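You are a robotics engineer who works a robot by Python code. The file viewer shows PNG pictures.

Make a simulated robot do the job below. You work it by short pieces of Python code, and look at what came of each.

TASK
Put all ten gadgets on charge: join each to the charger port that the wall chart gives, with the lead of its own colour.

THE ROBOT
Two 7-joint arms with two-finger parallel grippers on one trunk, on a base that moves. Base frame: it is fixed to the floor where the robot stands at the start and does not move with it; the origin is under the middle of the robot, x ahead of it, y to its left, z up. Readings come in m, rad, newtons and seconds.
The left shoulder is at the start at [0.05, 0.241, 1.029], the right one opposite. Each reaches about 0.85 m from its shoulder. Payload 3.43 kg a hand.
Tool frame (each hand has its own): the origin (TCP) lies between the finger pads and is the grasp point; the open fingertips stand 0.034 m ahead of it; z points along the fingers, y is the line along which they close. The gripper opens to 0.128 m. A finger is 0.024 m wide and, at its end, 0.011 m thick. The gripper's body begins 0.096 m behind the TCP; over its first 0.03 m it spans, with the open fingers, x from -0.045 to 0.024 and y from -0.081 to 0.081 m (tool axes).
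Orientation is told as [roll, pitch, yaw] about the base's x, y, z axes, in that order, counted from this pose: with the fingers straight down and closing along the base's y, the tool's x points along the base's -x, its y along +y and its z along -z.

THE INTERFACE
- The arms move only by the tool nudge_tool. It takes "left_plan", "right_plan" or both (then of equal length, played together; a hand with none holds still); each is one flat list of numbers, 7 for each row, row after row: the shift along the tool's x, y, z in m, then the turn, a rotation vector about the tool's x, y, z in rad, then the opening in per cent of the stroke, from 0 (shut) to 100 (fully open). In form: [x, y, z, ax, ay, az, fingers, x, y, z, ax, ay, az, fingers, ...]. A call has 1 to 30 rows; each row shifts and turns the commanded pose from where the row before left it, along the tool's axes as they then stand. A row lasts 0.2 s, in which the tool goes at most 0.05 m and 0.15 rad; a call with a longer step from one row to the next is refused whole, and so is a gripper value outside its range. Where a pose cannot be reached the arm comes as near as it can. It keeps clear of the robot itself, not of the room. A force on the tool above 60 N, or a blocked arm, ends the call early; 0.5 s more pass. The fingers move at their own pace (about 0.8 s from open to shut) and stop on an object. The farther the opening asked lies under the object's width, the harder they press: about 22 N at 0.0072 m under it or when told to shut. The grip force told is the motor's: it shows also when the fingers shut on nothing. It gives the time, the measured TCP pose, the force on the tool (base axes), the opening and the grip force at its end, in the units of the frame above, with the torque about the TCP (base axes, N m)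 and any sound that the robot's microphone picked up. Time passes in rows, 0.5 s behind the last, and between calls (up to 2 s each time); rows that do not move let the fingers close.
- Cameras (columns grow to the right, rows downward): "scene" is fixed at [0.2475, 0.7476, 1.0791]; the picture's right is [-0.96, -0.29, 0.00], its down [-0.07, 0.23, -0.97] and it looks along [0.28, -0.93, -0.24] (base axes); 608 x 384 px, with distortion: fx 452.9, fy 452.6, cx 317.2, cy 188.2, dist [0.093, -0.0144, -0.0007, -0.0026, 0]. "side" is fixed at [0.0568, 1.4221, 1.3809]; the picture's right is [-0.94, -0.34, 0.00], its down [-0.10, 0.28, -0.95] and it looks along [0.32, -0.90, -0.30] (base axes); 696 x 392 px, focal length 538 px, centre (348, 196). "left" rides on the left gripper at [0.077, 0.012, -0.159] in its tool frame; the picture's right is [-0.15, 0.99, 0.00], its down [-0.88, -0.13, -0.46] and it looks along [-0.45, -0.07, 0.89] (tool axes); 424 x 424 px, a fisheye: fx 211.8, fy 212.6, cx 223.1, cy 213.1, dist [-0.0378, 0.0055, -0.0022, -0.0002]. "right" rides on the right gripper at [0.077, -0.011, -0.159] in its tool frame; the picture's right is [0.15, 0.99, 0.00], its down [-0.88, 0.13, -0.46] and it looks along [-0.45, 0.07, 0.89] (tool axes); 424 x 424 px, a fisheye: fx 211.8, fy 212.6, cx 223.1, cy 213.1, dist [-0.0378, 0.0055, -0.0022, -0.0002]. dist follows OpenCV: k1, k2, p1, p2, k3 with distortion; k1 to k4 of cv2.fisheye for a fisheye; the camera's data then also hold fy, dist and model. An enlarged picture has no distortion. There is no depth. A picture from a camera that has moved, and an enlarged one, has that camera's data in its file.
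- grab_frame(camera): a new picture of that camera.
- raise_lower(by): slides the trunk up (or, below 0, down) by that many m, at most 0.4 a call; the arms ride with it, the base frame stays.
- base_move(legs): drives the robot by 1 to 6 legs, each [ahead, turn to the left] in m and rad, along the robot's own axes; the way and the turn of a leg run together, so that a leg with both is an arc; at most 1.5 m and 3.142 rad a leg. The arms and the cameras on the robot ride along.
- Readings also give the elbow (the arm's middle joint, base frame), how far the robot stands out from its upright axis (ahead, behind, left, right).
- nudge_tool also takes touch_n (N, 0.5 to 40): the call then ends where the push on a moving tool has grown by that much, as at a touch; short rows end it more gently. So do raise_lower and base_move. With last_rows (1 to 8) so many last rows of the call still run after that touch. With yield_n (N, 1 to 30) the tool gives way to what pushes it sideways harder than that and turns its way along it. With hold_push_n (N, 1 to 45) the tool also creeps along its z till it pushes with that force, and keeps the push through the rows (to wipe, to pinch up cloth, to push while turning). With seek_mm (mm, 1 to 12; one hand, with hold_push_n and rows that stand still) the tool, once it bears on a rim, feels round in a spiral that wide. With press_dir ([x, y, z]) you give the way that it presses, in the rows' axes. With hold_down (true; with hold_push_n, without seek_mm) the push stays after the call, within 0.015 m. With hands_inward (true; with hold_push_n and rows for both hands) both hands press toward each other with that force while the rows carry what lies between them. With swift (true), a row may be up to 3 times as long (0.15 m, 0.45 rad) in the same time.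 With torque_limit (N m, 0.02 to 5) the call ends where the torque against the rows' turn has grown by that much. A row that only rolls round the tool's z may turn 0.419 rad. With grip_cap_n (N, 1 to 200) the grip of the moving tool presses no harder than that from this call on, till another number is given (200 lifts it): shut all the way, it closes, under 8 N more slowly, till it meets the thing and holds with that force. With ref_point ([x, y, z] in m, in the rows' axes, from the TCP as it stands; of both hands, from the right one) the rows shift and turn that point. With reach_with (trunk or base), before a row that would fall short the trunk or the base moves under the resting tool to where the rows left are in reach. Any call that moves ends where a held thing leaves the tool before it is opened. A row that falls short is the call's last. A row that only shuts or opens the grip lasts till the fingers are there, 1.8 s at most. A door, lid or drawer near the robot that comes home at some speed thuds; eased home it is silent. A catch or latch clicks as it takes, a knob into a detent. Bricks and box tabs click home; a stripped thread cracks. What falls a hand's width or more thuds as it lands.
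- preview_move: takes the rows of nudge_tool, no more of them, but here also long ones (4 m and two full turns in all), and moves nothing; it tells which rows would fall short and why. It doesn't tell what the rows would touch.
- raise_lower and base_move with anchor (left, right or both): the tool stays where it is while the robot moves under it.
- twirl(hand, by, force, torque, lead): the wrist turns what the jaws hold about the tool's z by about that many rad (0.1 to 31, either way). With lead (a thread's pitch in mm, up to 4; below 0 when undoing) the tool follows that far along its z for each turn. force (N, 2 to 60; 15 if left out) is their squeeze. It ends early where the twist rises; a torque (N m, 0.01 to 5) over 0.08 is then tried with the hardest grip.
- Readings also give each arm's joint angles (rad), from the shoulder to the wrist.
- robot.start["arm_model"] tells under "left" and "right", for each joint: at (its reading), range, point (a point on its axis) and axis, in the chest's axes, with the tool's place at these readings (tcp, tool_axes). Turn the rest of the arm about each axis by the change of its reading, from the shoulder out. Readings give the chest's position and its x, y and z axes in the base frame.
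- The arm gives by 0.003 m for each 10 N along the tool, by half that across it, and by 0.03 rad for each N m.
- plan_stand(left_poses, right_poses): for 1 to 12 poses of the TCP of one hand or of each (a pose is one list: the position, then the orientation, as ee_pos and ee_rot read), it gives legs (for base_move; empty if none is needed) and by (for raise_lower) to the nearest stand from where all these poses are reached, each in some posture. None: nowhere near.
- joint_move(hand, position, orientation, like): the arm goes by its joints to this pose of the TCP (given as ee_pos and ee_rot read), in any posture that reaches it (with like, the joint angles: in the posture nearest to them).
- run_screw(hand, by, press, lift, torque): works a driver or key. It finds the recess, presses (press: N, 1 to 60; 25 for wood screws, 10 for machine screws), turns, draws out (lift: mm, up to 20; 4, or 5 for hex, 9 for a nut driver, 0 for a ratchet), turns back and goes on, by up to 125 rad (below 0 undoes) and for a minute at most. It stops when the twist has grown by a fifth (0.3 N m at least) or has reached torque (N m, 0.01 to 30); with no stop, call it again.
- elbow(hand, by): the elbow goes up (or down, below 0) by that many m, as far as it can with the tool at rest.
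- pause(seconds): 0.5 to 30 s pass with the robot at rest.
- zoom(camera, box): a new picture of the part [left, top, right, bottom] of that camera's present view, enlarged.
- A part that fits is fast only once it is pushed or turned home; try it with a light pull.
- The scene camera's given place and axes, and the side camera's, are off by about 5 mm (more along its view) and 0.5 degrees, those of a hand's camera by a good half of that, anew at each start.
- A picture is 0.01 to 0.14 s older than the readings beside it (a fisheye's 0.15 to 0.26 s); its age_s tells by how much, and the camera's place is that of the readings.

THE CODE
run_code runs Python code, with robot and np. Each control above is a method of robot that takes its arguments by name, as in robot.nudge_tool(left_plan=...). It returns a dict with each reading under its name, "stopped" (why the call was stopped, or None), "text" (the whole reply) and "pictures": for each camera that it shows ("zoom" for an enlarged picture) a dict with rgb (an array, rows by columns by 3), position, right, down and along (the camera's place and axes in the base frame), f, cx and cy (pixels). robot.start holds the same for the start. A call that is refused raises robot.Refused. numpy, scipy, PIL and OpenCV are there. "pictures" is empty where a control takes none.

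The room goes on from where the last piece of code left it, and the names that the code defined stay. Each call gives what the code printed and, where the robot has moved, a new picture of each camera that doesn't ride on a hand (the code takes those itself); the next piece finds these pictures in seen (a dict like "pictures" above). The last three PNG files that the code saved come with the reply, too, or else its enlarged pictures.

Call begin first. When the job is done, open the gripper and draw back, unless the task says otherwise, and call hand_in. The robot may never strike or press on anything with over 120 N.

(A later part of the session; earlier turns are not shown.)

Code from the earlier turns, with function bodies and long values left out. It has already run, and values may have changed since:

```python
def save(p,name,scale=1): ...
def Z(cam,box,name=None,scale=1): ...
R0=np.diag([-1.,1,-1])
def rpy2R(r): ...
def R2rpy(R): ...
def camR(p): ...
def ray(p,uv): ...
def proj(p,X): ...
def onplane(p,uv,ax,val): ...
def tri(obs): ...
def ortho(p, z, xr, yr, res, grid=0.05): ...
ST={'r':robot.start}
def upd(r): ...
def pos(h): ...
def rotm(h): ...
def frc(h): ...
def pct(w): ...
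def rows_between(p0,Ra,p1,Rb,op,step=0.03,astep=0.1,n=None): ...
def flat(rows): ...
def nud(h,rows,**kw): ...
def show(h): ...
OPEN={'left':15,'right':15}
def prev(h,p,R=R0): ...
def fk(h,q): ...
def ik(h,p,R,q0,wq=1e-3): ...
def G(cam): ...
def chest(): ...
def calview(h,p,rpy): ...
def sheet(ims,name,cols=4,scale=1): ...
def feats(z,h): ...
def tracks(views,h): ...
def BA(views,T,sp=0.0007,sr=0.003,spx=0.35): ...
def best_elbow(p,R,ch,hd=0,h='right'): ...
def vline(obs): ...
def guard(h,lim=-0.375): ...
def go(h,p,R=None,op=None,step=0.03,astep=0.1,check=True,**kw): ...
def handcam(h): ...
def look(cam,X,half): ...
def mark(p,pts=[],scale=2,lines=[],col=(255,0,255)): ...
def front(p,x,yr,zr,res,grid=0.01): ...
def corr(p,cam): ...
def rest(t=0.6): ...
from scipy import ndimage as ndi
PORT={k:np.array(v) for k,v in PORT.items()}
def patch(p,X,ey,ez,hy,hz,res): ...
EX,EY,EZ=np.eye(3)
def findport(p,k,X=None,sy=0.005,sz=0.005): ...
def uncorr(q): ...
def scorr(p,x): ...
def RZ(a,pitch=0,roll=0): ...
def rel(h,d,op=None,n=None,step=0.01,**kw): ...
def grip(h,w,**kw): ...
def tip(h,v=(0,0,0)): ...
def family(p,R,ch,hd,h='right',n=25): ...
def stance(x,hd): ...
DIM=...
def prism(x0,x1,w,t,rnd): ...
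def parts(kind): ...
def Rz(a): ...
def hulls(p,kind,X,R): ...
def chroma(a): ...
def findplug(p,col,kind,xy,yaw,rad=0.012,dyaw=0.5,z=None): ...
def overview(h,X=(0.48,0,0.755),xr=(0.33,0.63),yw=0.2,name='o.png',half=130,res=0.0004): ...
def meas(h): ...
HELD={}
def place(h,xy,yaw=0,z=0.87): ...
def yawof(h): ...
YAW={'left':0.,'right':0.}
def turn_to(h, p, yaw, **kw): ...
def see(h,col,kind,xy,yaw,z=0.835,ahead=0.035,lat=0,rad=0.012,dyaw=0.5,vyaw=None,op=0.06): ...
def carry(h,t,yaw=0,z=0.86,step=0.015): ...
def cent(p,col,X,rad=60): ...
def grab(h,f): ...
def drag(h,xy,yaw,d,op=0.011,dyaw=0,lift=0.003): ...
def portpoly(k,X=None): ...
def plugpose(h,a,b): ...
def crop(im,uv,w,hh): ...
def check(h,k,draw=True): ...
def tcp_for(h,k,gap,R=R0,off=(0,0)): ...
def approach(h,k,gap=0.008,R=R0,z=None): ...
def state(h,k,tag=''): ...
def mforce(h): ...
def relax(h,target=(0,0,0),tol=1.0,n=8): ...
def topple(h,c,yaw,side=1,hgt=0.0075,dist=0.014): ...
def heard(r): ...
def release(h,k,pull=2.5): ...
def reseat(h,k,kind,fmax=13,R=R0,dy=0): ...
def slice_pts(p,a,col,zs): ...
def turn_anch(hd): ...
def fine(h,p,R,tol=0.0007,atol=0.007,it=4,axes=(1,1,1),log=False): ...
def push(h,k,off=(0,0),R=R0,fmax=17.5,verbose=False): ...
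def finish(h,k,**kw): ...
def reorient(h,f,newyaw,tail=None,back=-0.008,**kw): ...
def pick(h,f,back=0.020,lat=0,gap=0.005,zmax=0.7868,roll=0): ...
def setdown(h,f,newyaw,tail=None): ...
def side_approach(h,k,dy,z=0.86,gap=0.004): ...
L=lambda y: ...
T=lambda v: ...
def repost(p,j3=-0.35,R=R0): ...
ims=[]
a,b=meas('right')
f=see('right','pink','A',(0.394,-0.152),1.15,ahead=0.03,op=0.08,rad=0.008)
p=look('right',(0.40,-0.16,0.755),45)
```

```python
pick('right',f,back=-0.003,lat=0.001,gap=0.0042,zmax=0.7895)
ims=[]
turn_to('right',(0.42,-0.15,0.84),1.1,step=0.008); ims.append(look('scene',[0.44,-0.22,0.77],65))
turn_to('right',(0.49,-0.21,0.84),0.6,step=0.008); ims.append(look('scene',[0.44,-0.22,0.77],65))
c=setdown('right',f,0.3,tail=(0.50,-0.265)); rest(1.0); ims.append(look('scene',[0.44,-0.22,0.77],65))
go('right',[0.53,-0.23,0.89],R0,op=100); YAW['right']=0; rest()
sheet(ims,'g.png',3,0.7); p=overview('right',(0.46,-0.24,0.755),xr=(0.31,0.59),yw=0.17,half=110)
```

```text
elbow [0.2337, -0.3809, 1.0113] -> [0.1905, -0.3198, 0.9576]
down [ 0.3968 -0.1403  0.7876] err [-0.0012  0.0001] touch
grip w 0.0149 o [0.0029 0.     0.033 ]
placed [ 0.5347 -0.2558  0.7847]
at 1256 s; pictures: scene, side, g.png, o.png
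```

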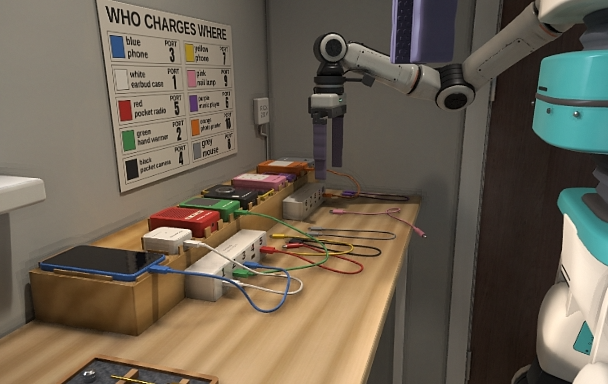

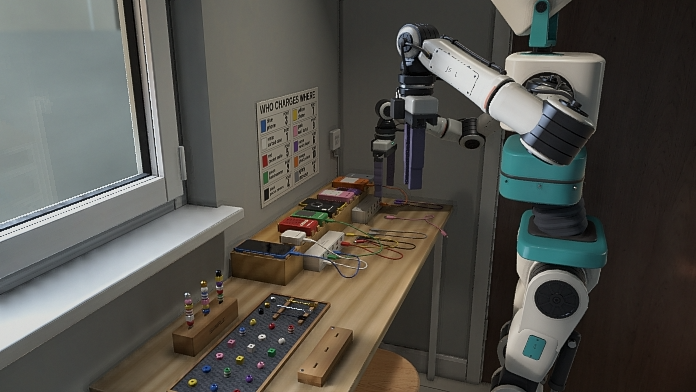

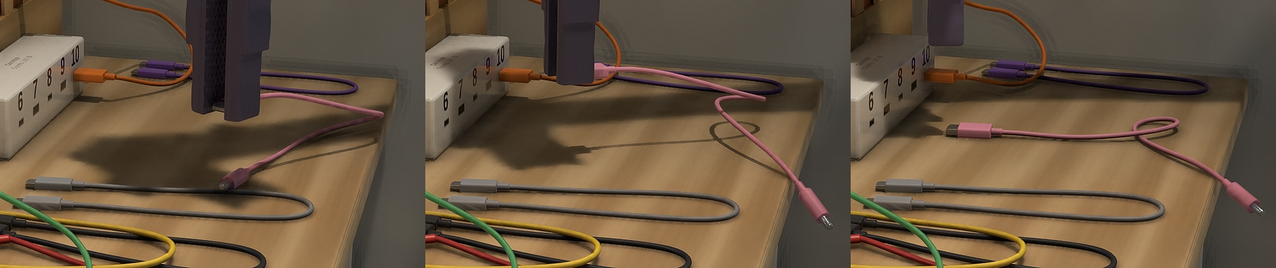

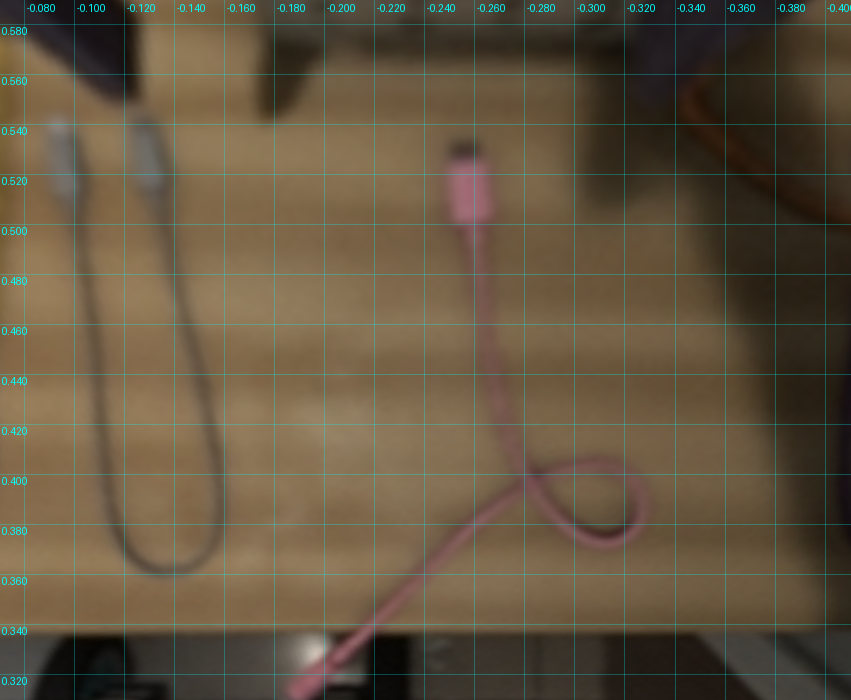

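```python
f=see('right','pink','A',(0.514,-0.258),0.1,ahead=0.02,op=0.08,rad=0.012)
pick('right',f,back=0.019)
ims=[]
for p in [(0.535,-0.245,0.87),(0.555,-0.23,0.95),(0.565,-0.21,1.04),(0.57,-0.20,1.14)]:
    go('right',p,R0,step=0.012); print(pos('right'),ST['r']['right_elbow']); ims.append(look('scene',[0.46,-0.23,0.87],130))
YAW['right']=0; rest(2); ims.append(look('scene',[0.46,-0.23,0.92],150)); ims.append(look('right',[0.48,-0.21,0.80],45)); sheet(ims,'g.png',3,0.7)
```

```text
elbow [0.2669, -0.3831, 1.0558] -> [0.2638, -0.3244, 1.0132]
see pink A [ 0.5241 -0.257   0.7543] yaw 0.13 s 0.84
down [ 0.5045 -0.2613  0.7843] err [-0.0007 -0.0018] touch
grip w 0.015 o [-0.02  0.    0.03]
[ 0.5358 -0.2425  0.8722] [0.2603, -0.3115, 1.0044]
[ 0.5553 -0.231   0.9476] [0.301, -0.346, 1.0712]
[ 0.5666 -0.2103  1.0395] [0.337, -0.3576, 1.154]
[ 0.5686 -0.2005  1.1422] [0.3464, -0.3537, 1.2482]
at 1284 s; pictures: scene, side, g.png
```

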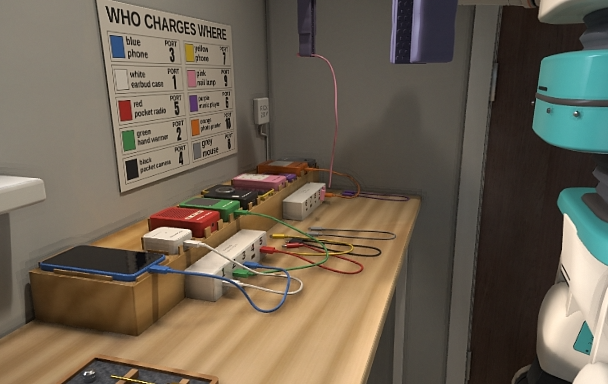

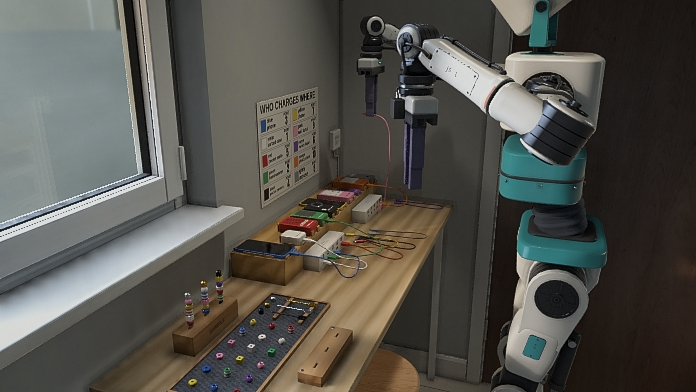

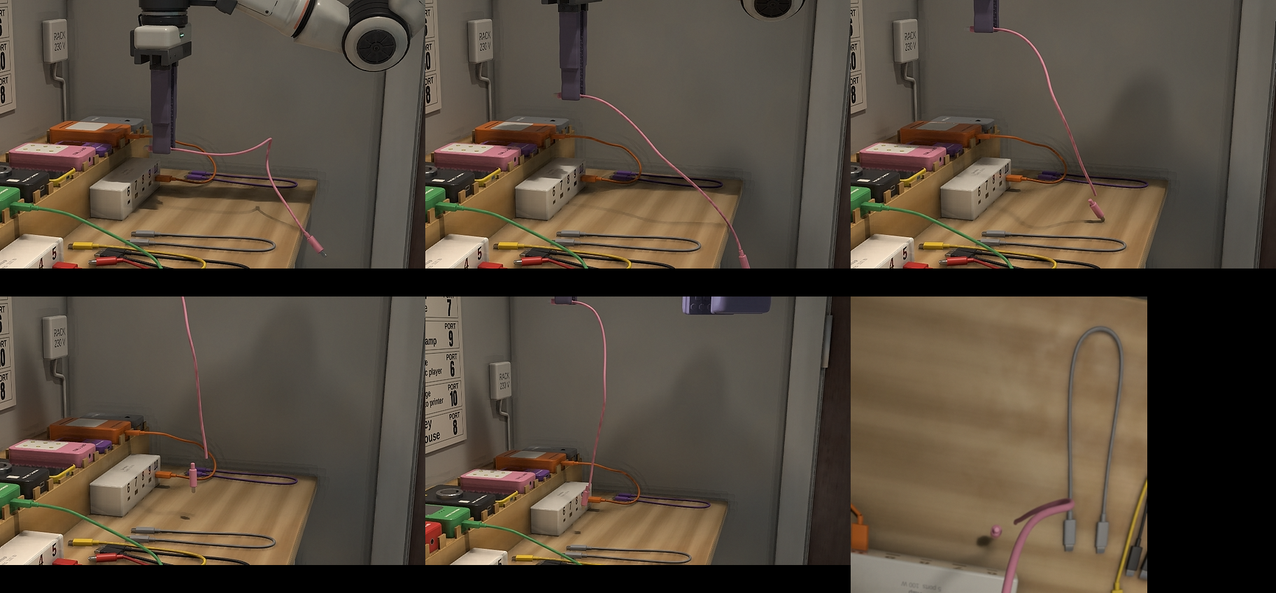

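```python
go('right',(0.55,-0.18,1.13),R0,step=0.005); rest(5); ims=[look('scene',[0.47,-0.23,0.78],70)]
for p in [(0.55,-0.18,1.095),(0.54,-0.195,1.05),(0.545,-0.22,0.98),(0.545,-0.25,0.91),(0.54,-0.295,0.85)]:
    go('right',p,R0,step=0.006); print(ST['r']['right_elbow']); ims.append(look('scene',[0.47,-0.23,0.78],70))
t=tcp_for('right',9,0.005); go('right',t+[0,0.003,0],R0,step=0.008); fine('right',t,R0,tol=0.001)
o,q,s=check('right',9); sheet(ims,'g.png',3,0.6); sheet(o+[look('right',(0.47,-0.29,0.755),90)],'f.png',3)
```

```text
elbow [0.3317, -0.3767, 1.2641] -> [0.3386, -0.3574, 1.2082]
[0.3386, -0.3574, 1.2082]
elbow [0.3255, -0.3968, 1.2188] -> [0.3283, -0.3798, 1.1782]
[0.3283, -0.3798, 1.1782]
elbow [0.3125, -0.4039, 1.1765] -> [0.3168, -0.3702, 1.1112]
elbow [0.3125, -0.3793, 1.1138] -> [0.3087, -0.3692, 1.1014]
[0.3087, -0.3692, 1.1014]
elbow [0.2915, -0.3993, 1.0982] -> [0.284, -0.3523, 1.0479]
[0.2849, -0.3539, 1.0433]
elbow [0.2588, -0.3789, 1.0368] -> [0.2584, -0.28, 0.9919]
[0.2547, -0.2815, 0.9928]
shoulder-port mm [-13.6   0.5   0.3]
at 1320 s; pictures: scene, side, g.png, f.png
```

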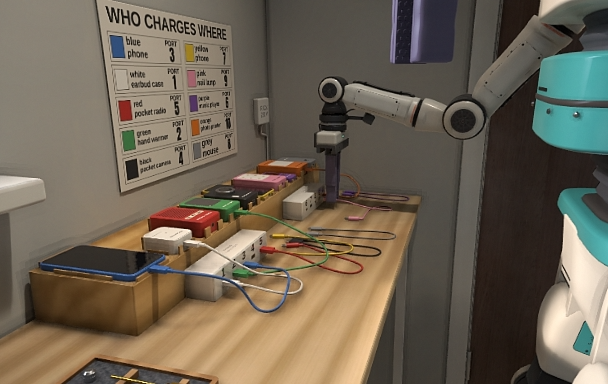

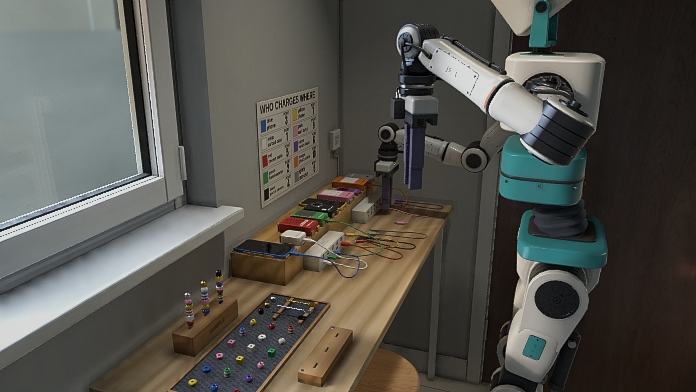

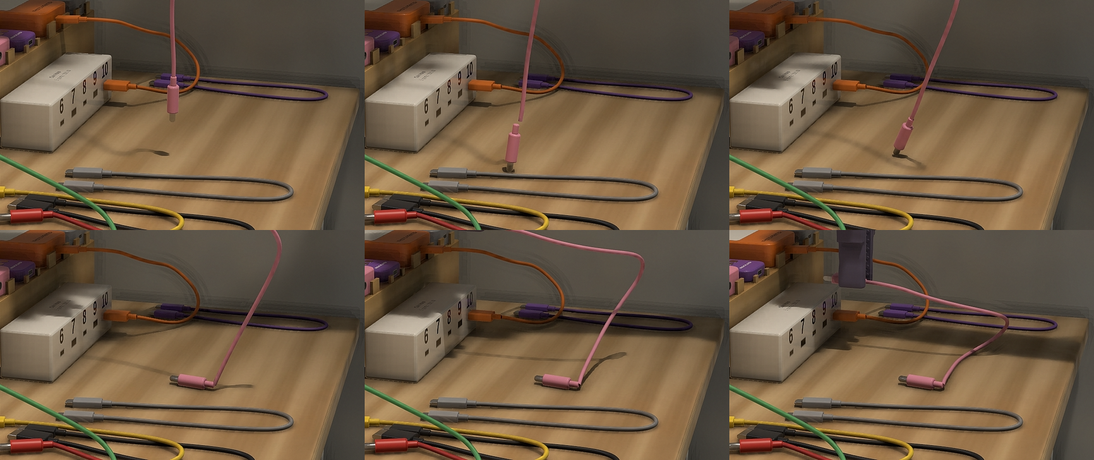

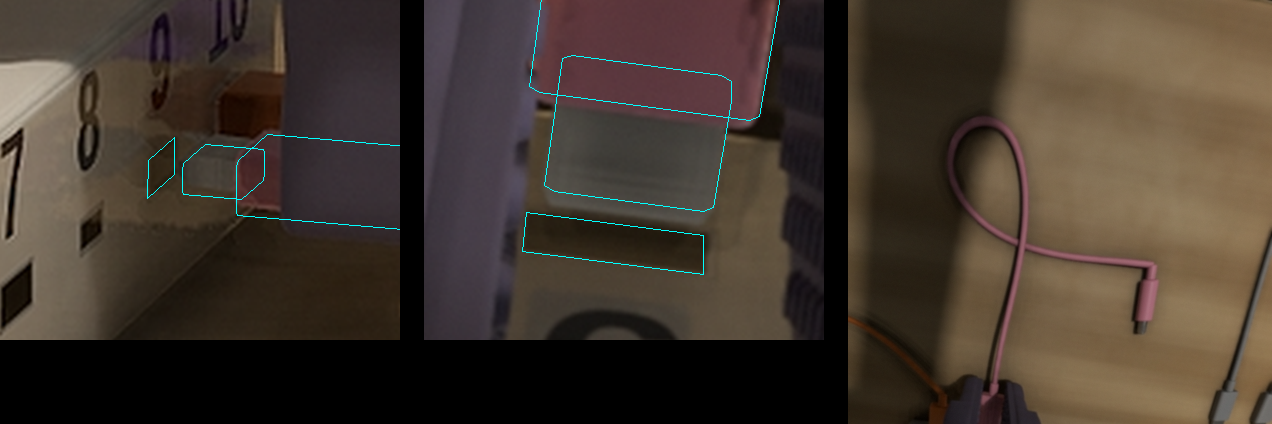

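```python
finish('right',9,off=(0.0,0))
go('right',[0.53,-0.25,0.89],R0,op=100); rest()
p=overview('right',(0.46,-0.27,0.755),xr=(0.33,0.59),yw=0.17,half=110)
```

```text
push 9 SNAP start err [ 0.4  0.1 -0.4] (-8.7,1.0,1.5|-1,-0,-1) (-8.1,0.6,1.0|-4,0,-1) (-7.7,0.1,-0.3|-5,0,-2) (-5.7,0.9,0.5|-8,-0,0) (-5.4,0.6,0.3|-9,-0,1) (-4.2,0.8,0.0|-13,1,0) (-2.5,0.3,0.7|-10,0,1) (-0.6,0.5,0.5|-10,-0,0 snap)
pull test F 3.0 moved -0.7 mm []
at 1347 s; pictures: scene, side, o.png
```

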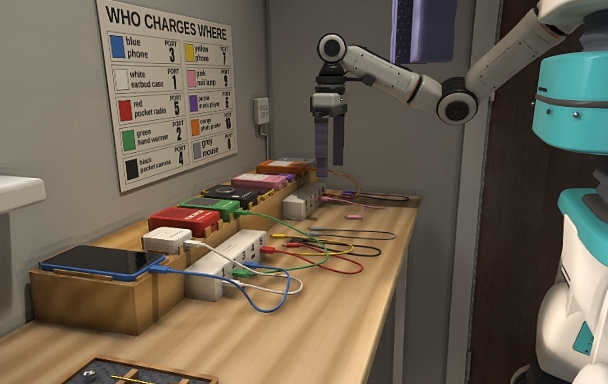

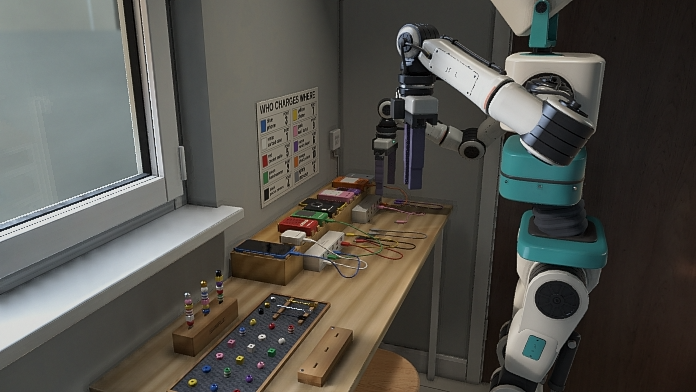

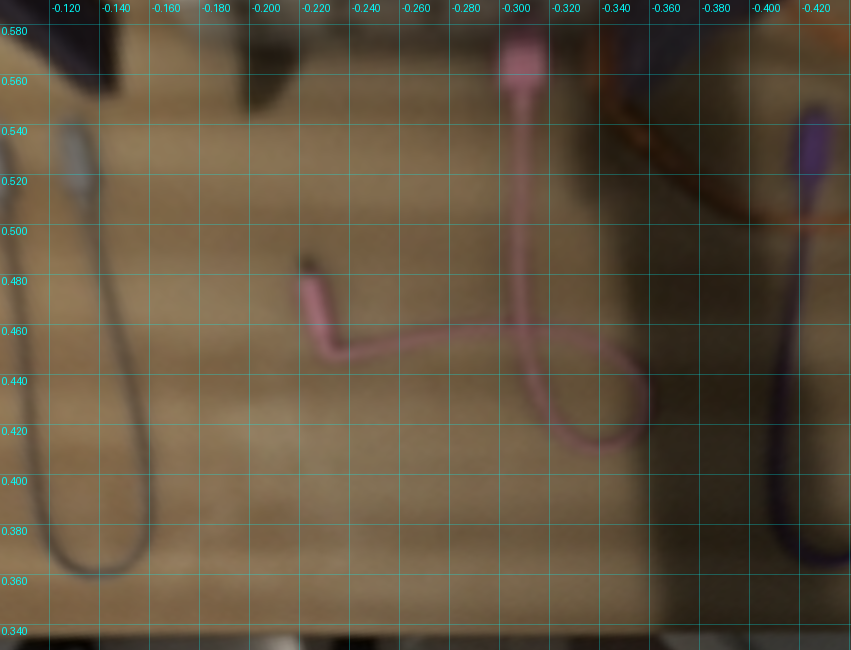

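```python
f=see('right','pink','B',(0.467,-0.227),0.3,ahead=0.03,op=0.07,rad=0.012)
nud('right',[[0,0,0,0,0,0,OPEN['right']]],grip_cap_n=12)
pick('right',f,back=0.009); print(ST['r']['right_grip_force'])
c=setdown('right',f,1.15,tail=(0.465,-0.235)); rest(1.0)
f2=see('right','pink','B',c,1.15,ahead=0.02,op=0.07,rad=0.025,dyaw=0.8)
sheet([f['im'],f2['im'],f2['p']],'f.png',3)
```

```text
see pink B [ 0.48   -0.2214  0.7551] yaw 0.25 s 0.83
elbow [0.2221, -0.3842, 1.0085] -> [0.2052, -0.3089, 0.9616]
down [ 0.4717 -0.2235  0.7847] err [0.0004 0.0001] touch
grip w 0.0092 o [-0.0092  0.      0.0292]
13.7
placed [ 0.4743 -0.2152  0.7854]
elbow [0.2377, -0.3759, 1.0122] -> [0.2307, -0.354, 0.9963]
see pink B [ 0.4876 -0.2061  0.7551] yaw 1.60 s 0.77
at 1379 s; pictures: scene, side, f.png
```

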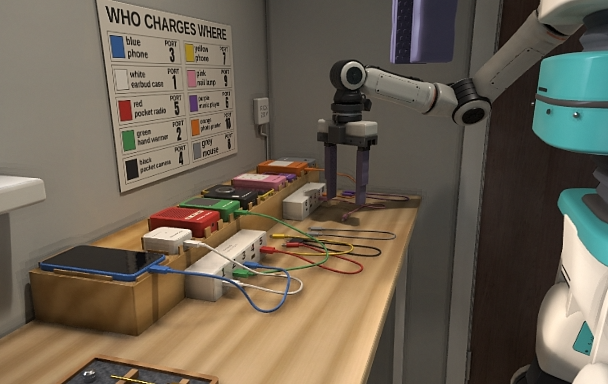

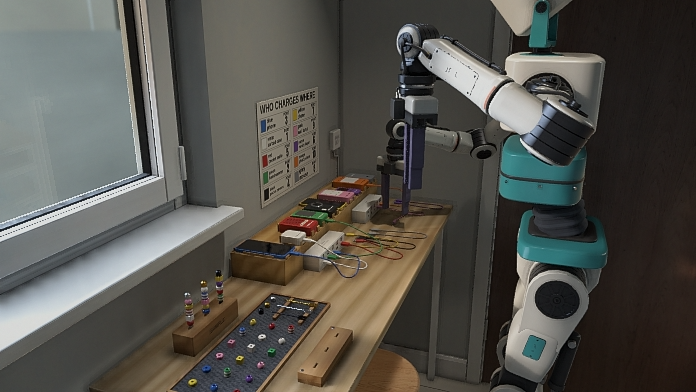

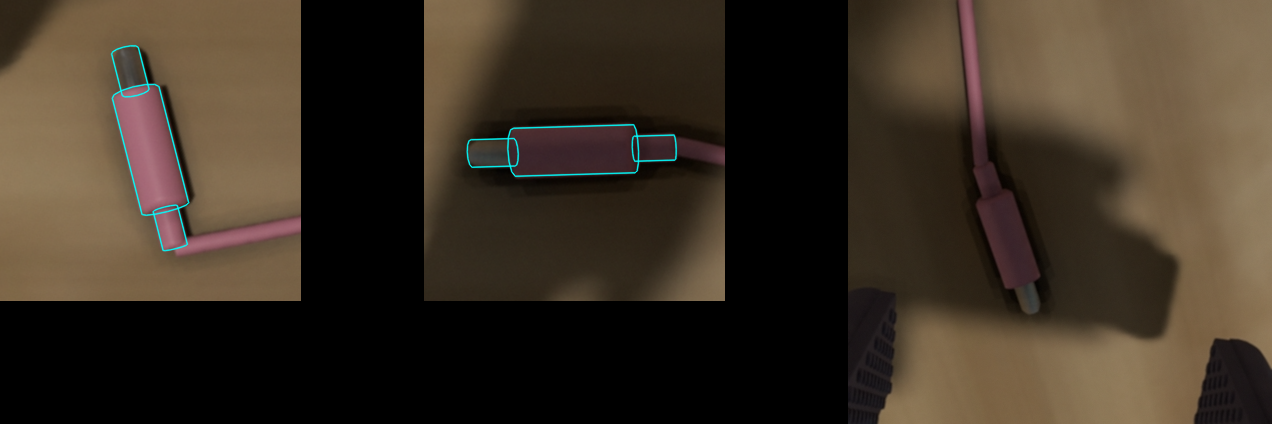

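```python
f=see('right','pink','B',f2['c'][:2],1.6,ahead=0.02,op=0.07,rad=0.015)
pick('right',f,back=0.019)
ims=[]
turn_to('right',(0.50,-0.22,0.85),0.9,step=0.006,astep=0.06); ims.append(look('scene',[0.50,-0.25,0.80],70)); print(ST['r']['right_gripper_width'])
t=tcp_for('right','pink',0.008)
turn_to('right',(0.55,-0.20,0.868),0.0,step=0.006,astep=0.06); ims.append(look('scene',[0.50,-0.25,0.80],70)); print(ST['r']['right_gripper_width'])
go('right',t,R0,step=0.006); fine('right',t,R0,tol=0.0008); ims.append(look('scene',[0.50,-0.25,0.80],70)); print(ST['r']['right_gripper_width'],frc('right'))
o,q,s=check('right','pink'); sheet(ims,'g.png',3,0.7); sheet(o+check('right','pink',False)[0],'f.png',4)
```

```text
elbow [0.2524, -0.3827, 1.0333] -> [0.2426, -0.3407, 0.9961]
elbow [0.2682, -0.3924, 1.0553] -> [0.2511, -0.3497, 1.01]
see pink B [ 0.4931 -0.2076  0.7551] yaw 1.63 s 0.81
elbow [0.2409, -0.3832, 1.0188] -> [0.214, -0.2812, 0.9624]
down [ 0.4923 -0.2278  0.7843] err [-0.0019 -0.0013] touch
grip w 0.009 o [-0.0197  0.      0.0292]
0.0089
0.0089
0.0089 [0.1 0.3 0.4]
shoulder-port mm [-16.5  -0.3   0.3]
shoulder-port mm [-16.5  -0.3   0.2]
at 1411 s; pictures: scene, side, g.png, f.png
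```

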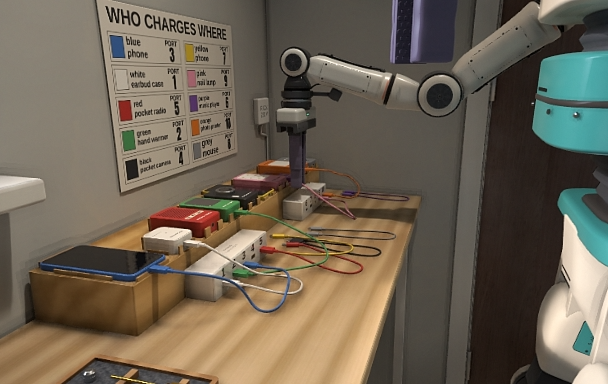

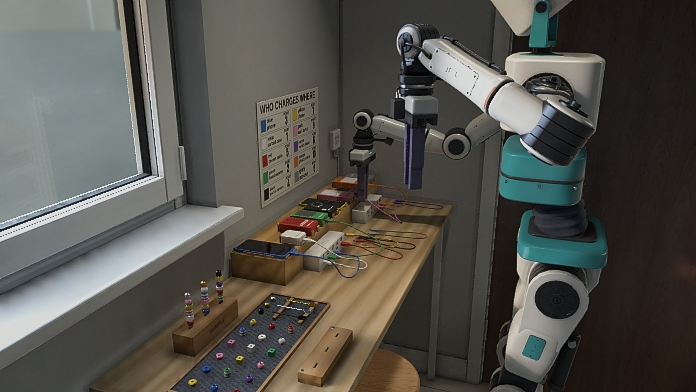

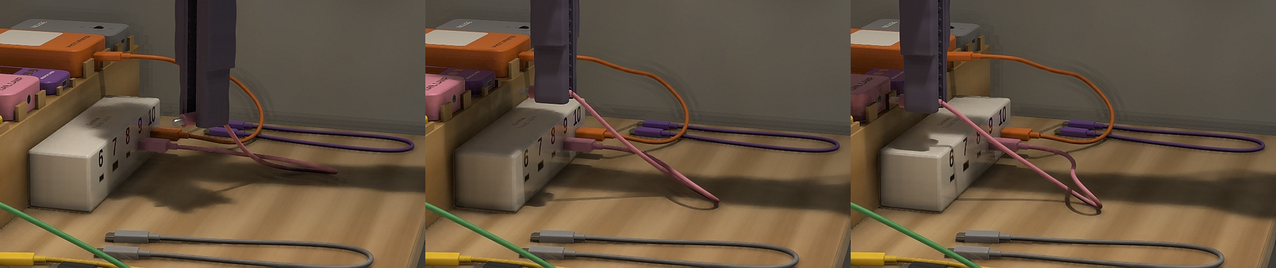

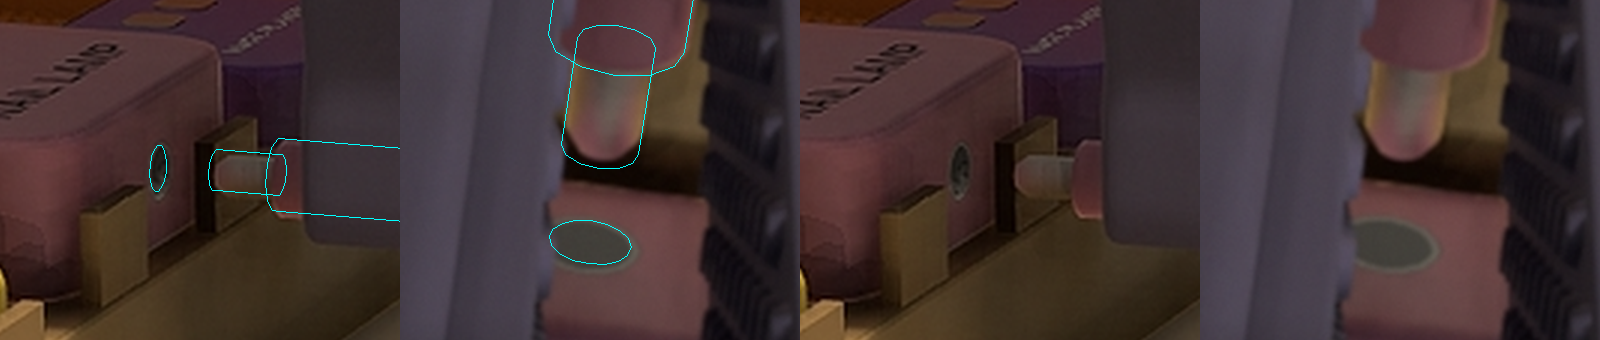

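```python
def push(h,k,off=(0,0),R=R0,fmax=17.5,verbose=False,tighten=False):
    nl=DIM[HELD[h]['kind']]['nl']
    a,e=fine(h,tcp_for(h,k,0.003,R,off),R,tol=0.0006,atol=0.008,it=9,axes=(0.4,1,1),log=verbose); log=['start err %s'%np.round(e*1e3,1)]; snap=False
    for i in range(20):
        r=rel(h,[0.005 if i==0 else 0.0018,0,0],step=0.0012); a,b=meas(h); e=plugpose(h,a,b)[0]-PORT[k]; F=frc(h); s=heard(r)
        log.append('(%.1f,%.1f,%.1f|%.0f,%.0f,%.0f%s)'%(*(e*1e3),*F,' '+s[0][7:] if s else ''))
        if any('snap' in x or 'click' in x for x in s): snap=True; break
        if F[0]<-fmax or r['stopped'] or e[0]>0.002: break
        if F[0]<-11 and e[0]<-nl-0.0003: break
        if tighten and F[0]<-5:
            r=nud(h,[[0,0,0,0,0,0,0]]*3,grip_cap_n=200); tighten=False; log.append('tight %.0f'%r[h+'_grip_force'])
    print('push',k,'SNAP' if snap else 'no snap',' '.join(log), r['stopped'])
    if snap and F[0]>-10: rel(h,[0.002,0,0],step=0.001)
    return snap
finish('right','pink',off=(-0.0002,0.0004),tighten=True)
nud('right',[[0,0,0,0,0,0,OPEN['right']]],grip_cap_n=200)
go('right',[0.55,-0.25,0.91],R0,op=100); rest()
p=overview('right',(0.48,-0.27,0.755),xr=(0.33,0.63),yw=0.2,half=110); save(look('scene',[0.55,-0.24,0.80],51),'z.png',1.3)
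```

```text
push pink SNAP start err [0.3 1.  1.6] (-7.3,-0.1,-1.7|-2,-0,-1) (-6.7,-0.1,-1.4|-2,0,0) (-7.0,-0.3,-1.3|-4,0,0) (-5.0,-0.7,-1.4|-6,1,2) tight 22 (-4.0,-0.1,0.4|-8,0,1) (-3.8,-0.3,-0.9|-11,-1,4) (-3.0,-0.4,-0.7|-13,-0,3) (0.8,0.3,-1.0|-10,-1,3 snap) None
pull test F 2.9 moved -0.5 mm []
at 1441 s; pictures: scene, side, o.png, z.png
```

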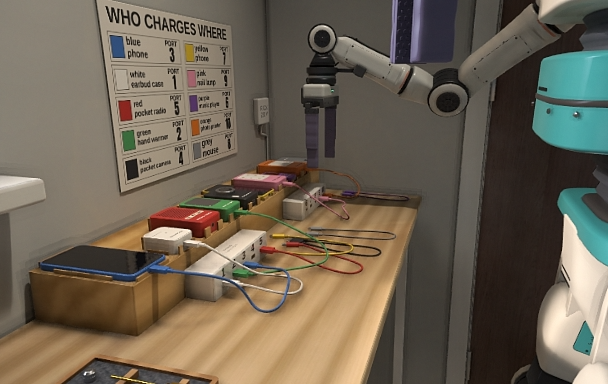

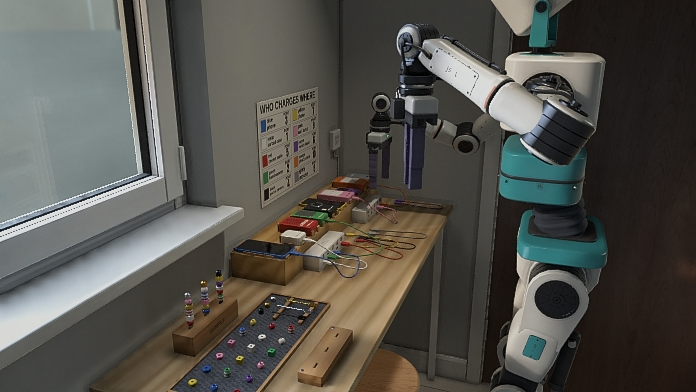

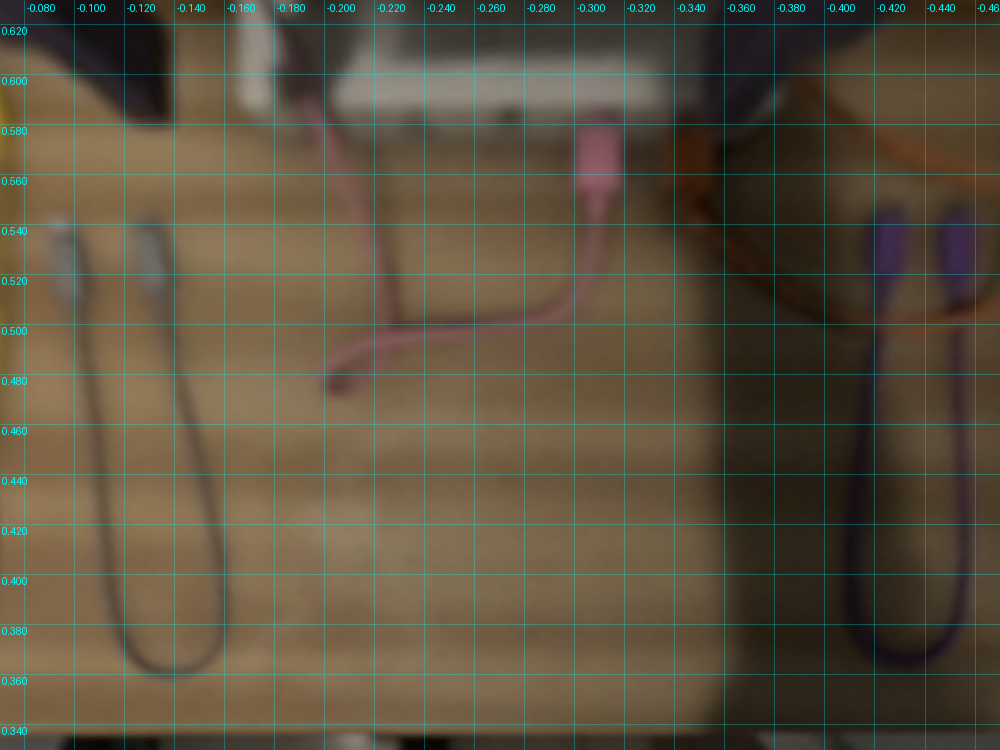

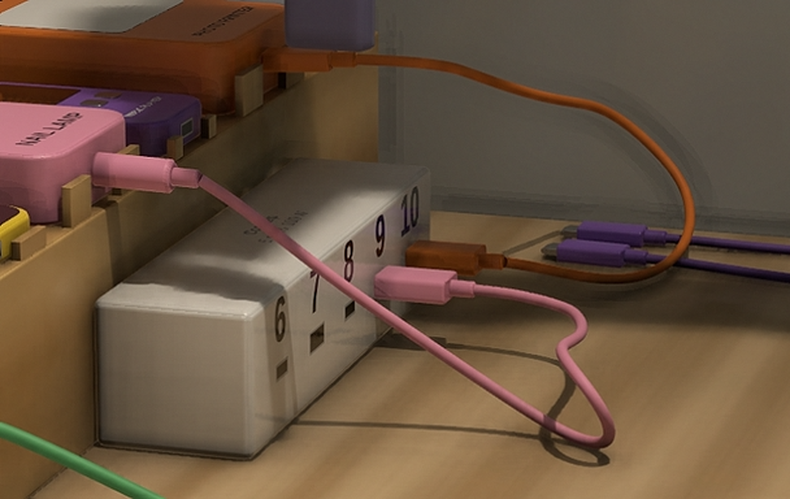

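```python
go('right',[0.57,-0.25,0.90],R0,op=pct(0.011)); stance(-0.065,0.0); YAW['right']=0
h='right'
go(h,[0.46,-0.39,0.85],RZ(-0.08)); rest(); p=look(h,(0.44,-0.42,0.752),45)
im,a,b,ok=patch(p,np.array([0.44,-0.414,0.752]),-EY,-EX,0.012,0.004,0.0002); S=(chroma(im)[...,2]).mean(0); yc=-0.414-a[ndi.gaussian_filter1d(S,4).argmax()]; print('leg y',yc)
go(h,[0.44,yc,0.80],RZ(-0.08),step=0.01); a,e=fine(h,[0.44,yc,0.797],RZ(-0.08),tol=0.001,atol=0.02,it=3); show(h)
r=rel(h,[0,0,0.780-a[2]],step=0.0015,touch_n=2.5); grip(h,0); show(h)
rel(h,[0,0,0.0015]); ims=[]
go(h,pos(h)+[-0.065,0.004,0],RZ(-0.08),step=0.004); ims.append(look('scene',[0.43,-0.40,0.77],55)); show(h)
go(h,[0.385,-0.345,pos(h)[2]],RZ(0.45),step=0.004,astep=0.04); ims.append(look('scene',[0.43,-0.40,0.77],55)); show(h)
sheet(ims,'g.png',2)
```

```text
stance [-0.0607, 0.0008, -0.007] [-0.0639, 0.0015, 1.2263]
elbow [0.1662, -0.3887, 1.0224] -> [0.1829, -0.3108, 0.9985]
leg y -0.41459999999999997
right p [ 0.4397 -0.4145  0.7972] rpy [-0.001  0.002 -0.074] F [-0.8  0.   0.6] w 0.0115 g 0.1 elb [0.1584, -0.326, 0.9838] stop None
right p [ 0.4406 -0.4149  0.7845] rpy [ 0.     0.002 -0.074] F [0.1 0.8 0.1] w 0.0025 g 21.6 elb [0.158, -0.3243, 0.9824] stop None
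right p [ 0.3773 -0.4112  0.785 ] rpy [-0.001 -0.001 -0.085] F [-0.3 -0.9  0.6] w 0.0025 g 21.5 elb [0.0973, -0.3216, 0.9475] stop None
right p [ 0.3843 -0.3457  0.7861] rpy [0.    0.003 0.45 ] F [-0.9  0.8 -0.2] w 0.0025 g 21.8 elb [0.0931, -0.3198, 0.948] stop None
at 1465 s; pictures: scene, side, g.png
```

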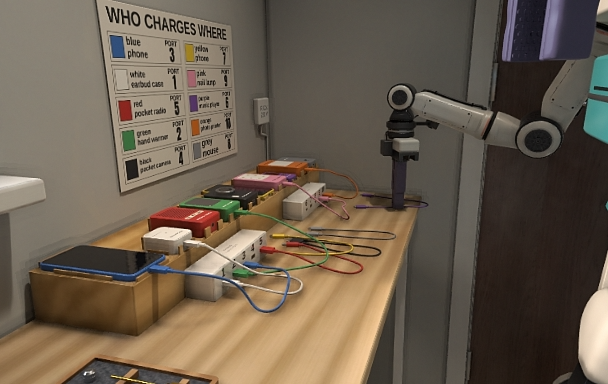

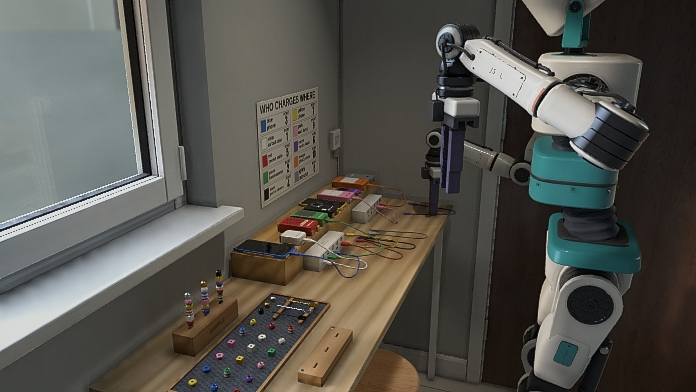

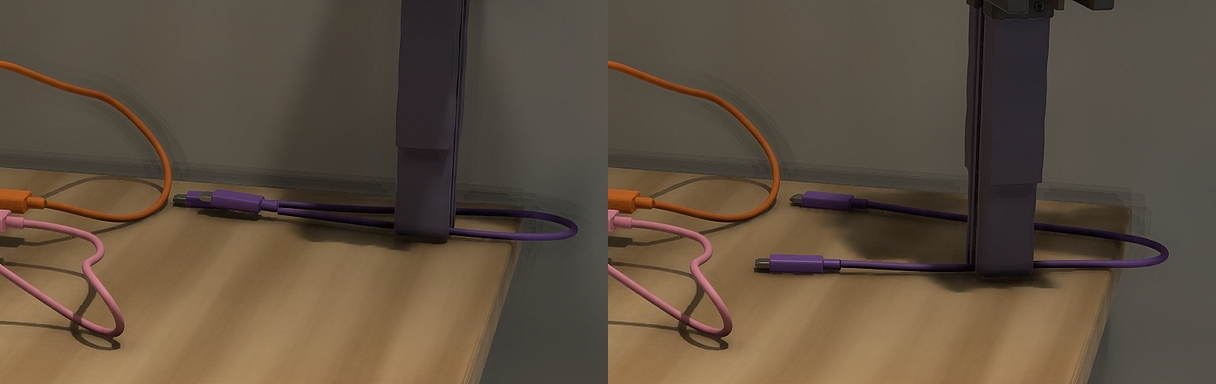

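```python
go(h,[0.39,-0.31,pos(h)[2]],RZ(0.45),step=0.004)
rel(h,[0,0,-0.001]); grip(h,0.011); rel(h,[0,0,0.02],step=0.005); go(h,[0.47,-0.31,0.86],R0); go(h,[0.49,-0.32,0.87],R0,op=100); YAW[h]=0; rest()
p=overview('right',(0.44,-0.33,0.755),xr=(0.29,0.57),yw=0.16,half=110)
```

```text
at 1477 s; pictures: scene, side, o.png
```

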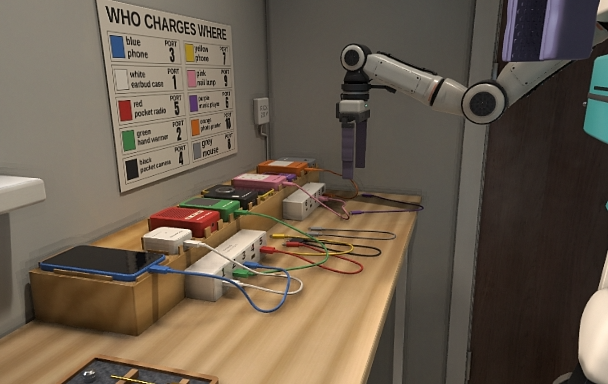

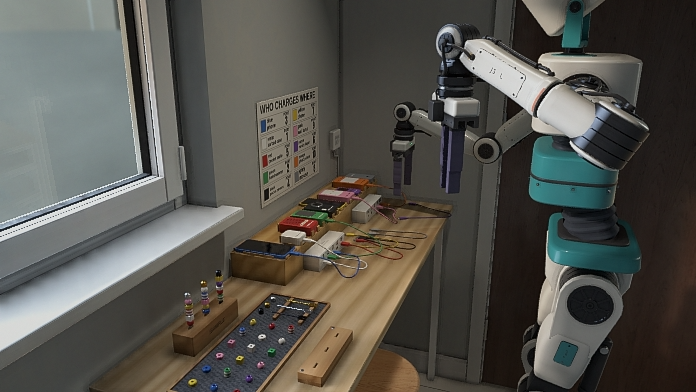

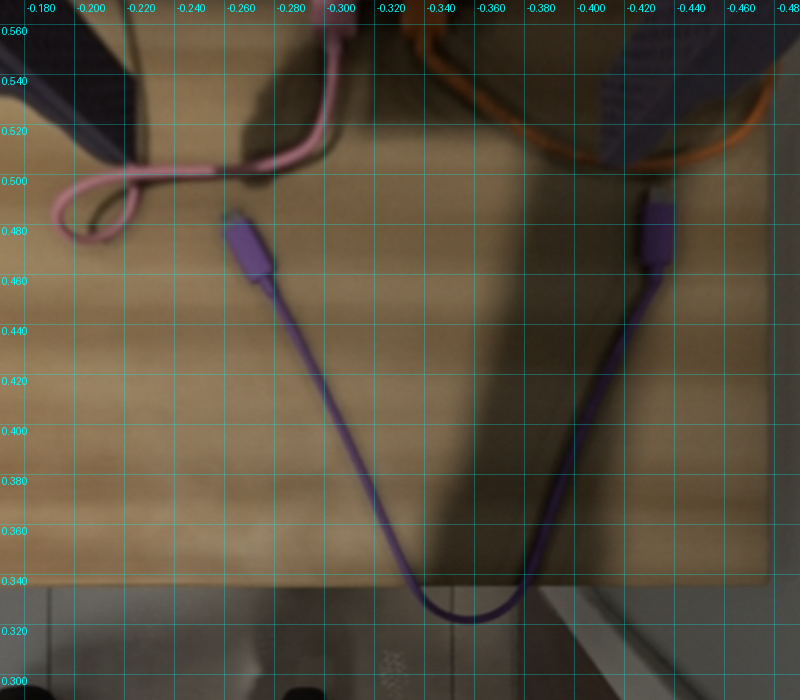

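```python
go(h,[0.50,-0.27,0.87],R0,op=50); stance(-0.025,0.0)
f=see('right','purple','C',(0.47,-0.269),0.5,ahead=0.025,op=0.07,rad=0.012)
pick('right',f,back=0.02)
ims=[]
for p,y in [((0.48,-0.26,0.86),0.3),((0.52,-0.22,0.94),0.1),((0.535,-0.19,1.02),0.0)]:
    turn_to('right',p,y,step=0.008); print(ST['r']['right_elbow']); ims.append(look('scene',[0.46,-0.30,0.82],90))
rest(1); ims.append(look('right',(0.44,-0.30,0.755),80)); sheet(ims,'g.png',2,0.8)
```

```text
stance [-0.0234, 0.0039, -0.008] [-0.026, 0.0002, 1.2277]
see purple C [ 0.4819 -0.263   0.7535] yaw 0.50 s 0.80
down [ 0.4633 -0.2727  0.7837] err [-0.0011 -0.0001] touch
grip w 0.0111 o [-0.0209  0.      0.0308]
[0.204, -0.3308, 0.9932]
[0.2665, -0.334, 1.0621]
[0.3038, -0.337, 1.1346]
at 1505 s; pictures: scene, side, g.png
```

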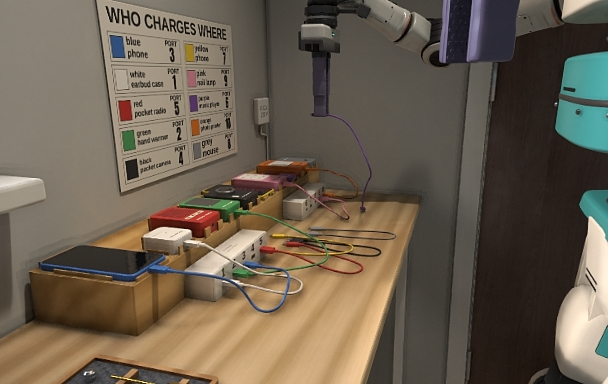

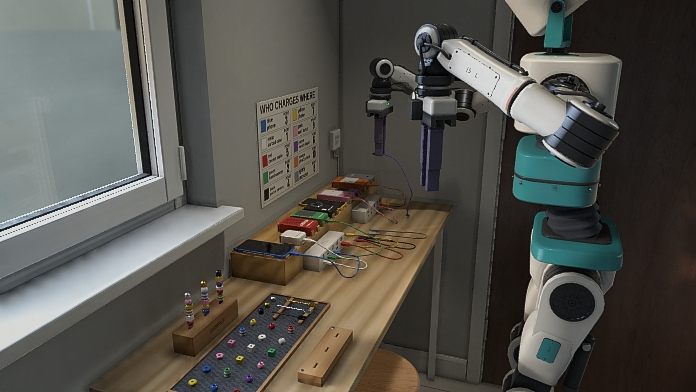

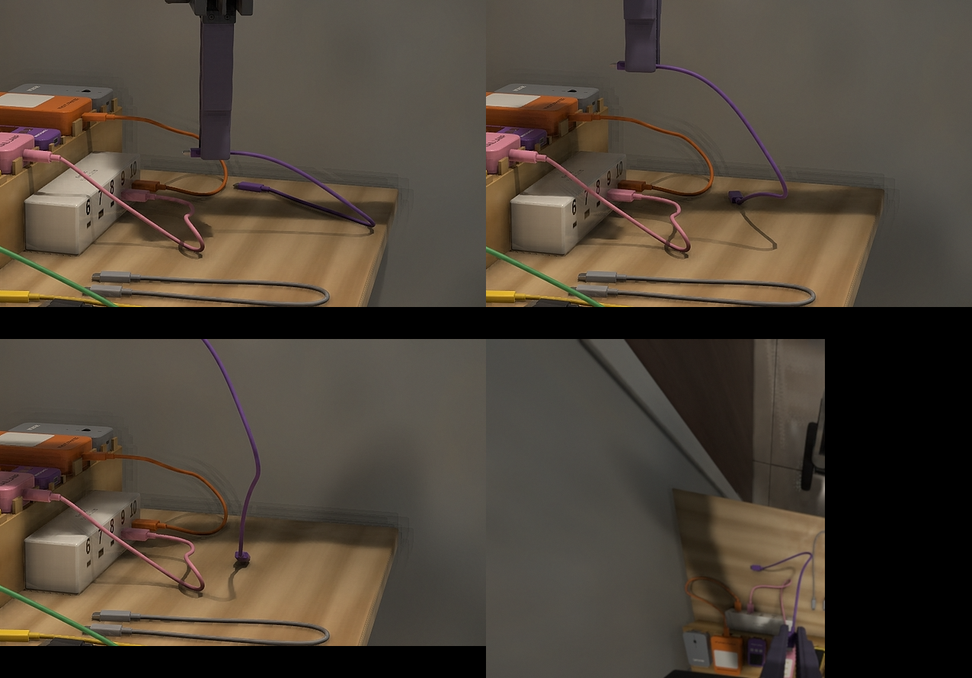

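```python
go('right',(0.53,-0.17,0.92),R0,step=0.008)
side_approach('right',6,0.033,z=0.86)
o,q,s=check('right',6); sheet(o+[look('right',(0.49,-0.25,0.755),80)],'f.png',3); save(look('scene',[0.52,-0.23,0.79],55),'z.png')
```

```text
F [-0.2 -0.6 -0.4]
shoulder-port mm [-10.6  -0.9   0.4]
at 1518 s; pictures: scene, side, f.png, z.png
```

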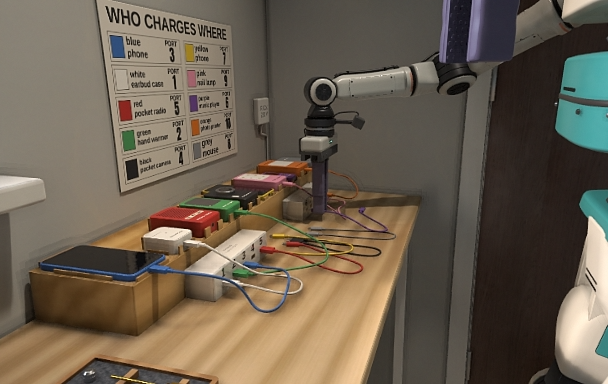

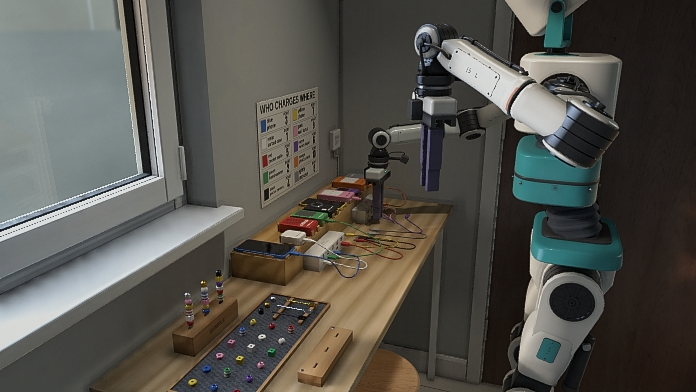

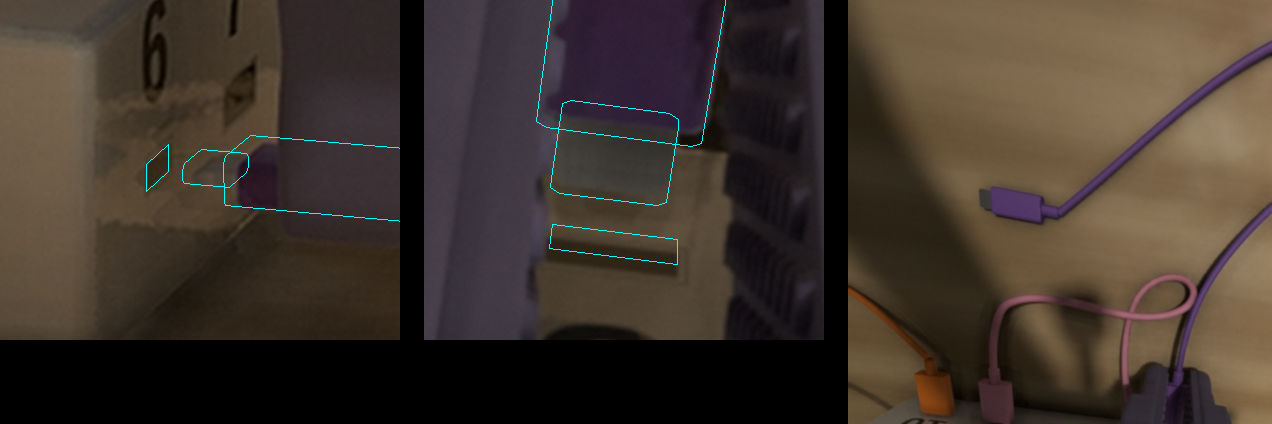

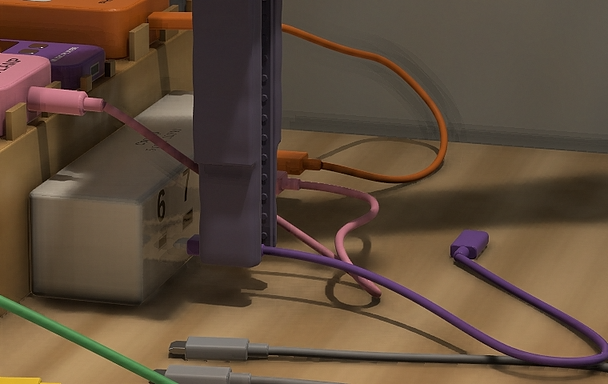

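```python
finish('right',6,off=(0.0,0.0003))
go('right',[0.52,-0.25,0.89],R0,op=100); rest()
p=overview('right',(0.46,-0.25,0.755),xr=(0.33,0.59),yw=0.17,half=110)
```

```text
push 6 SNAP start err [ 0.2 -0.2  0.4] (-6.0,0.2,0.1|-2,1,-1) (-4.9,0.7,0.3|-3,-1,0) (-3.6,-0.3,0.5|-6,-1,1) (-3.1,0.2,-0.3|-9,0,3) (-2.6,0.2,-0.3|-11,0,1) (-2.7,-0.6,0.5|-13,0,2) (0.7,-0.2,0.3|-13,0,1 snap) None
pull test F 3.4 moved 0.8 mm []
elbow [0.2597, -0.3999, 1.1031] -> [0.2447, -0.3378, 1.032]
at 1550 s; pictures: scene, side, o.png
```

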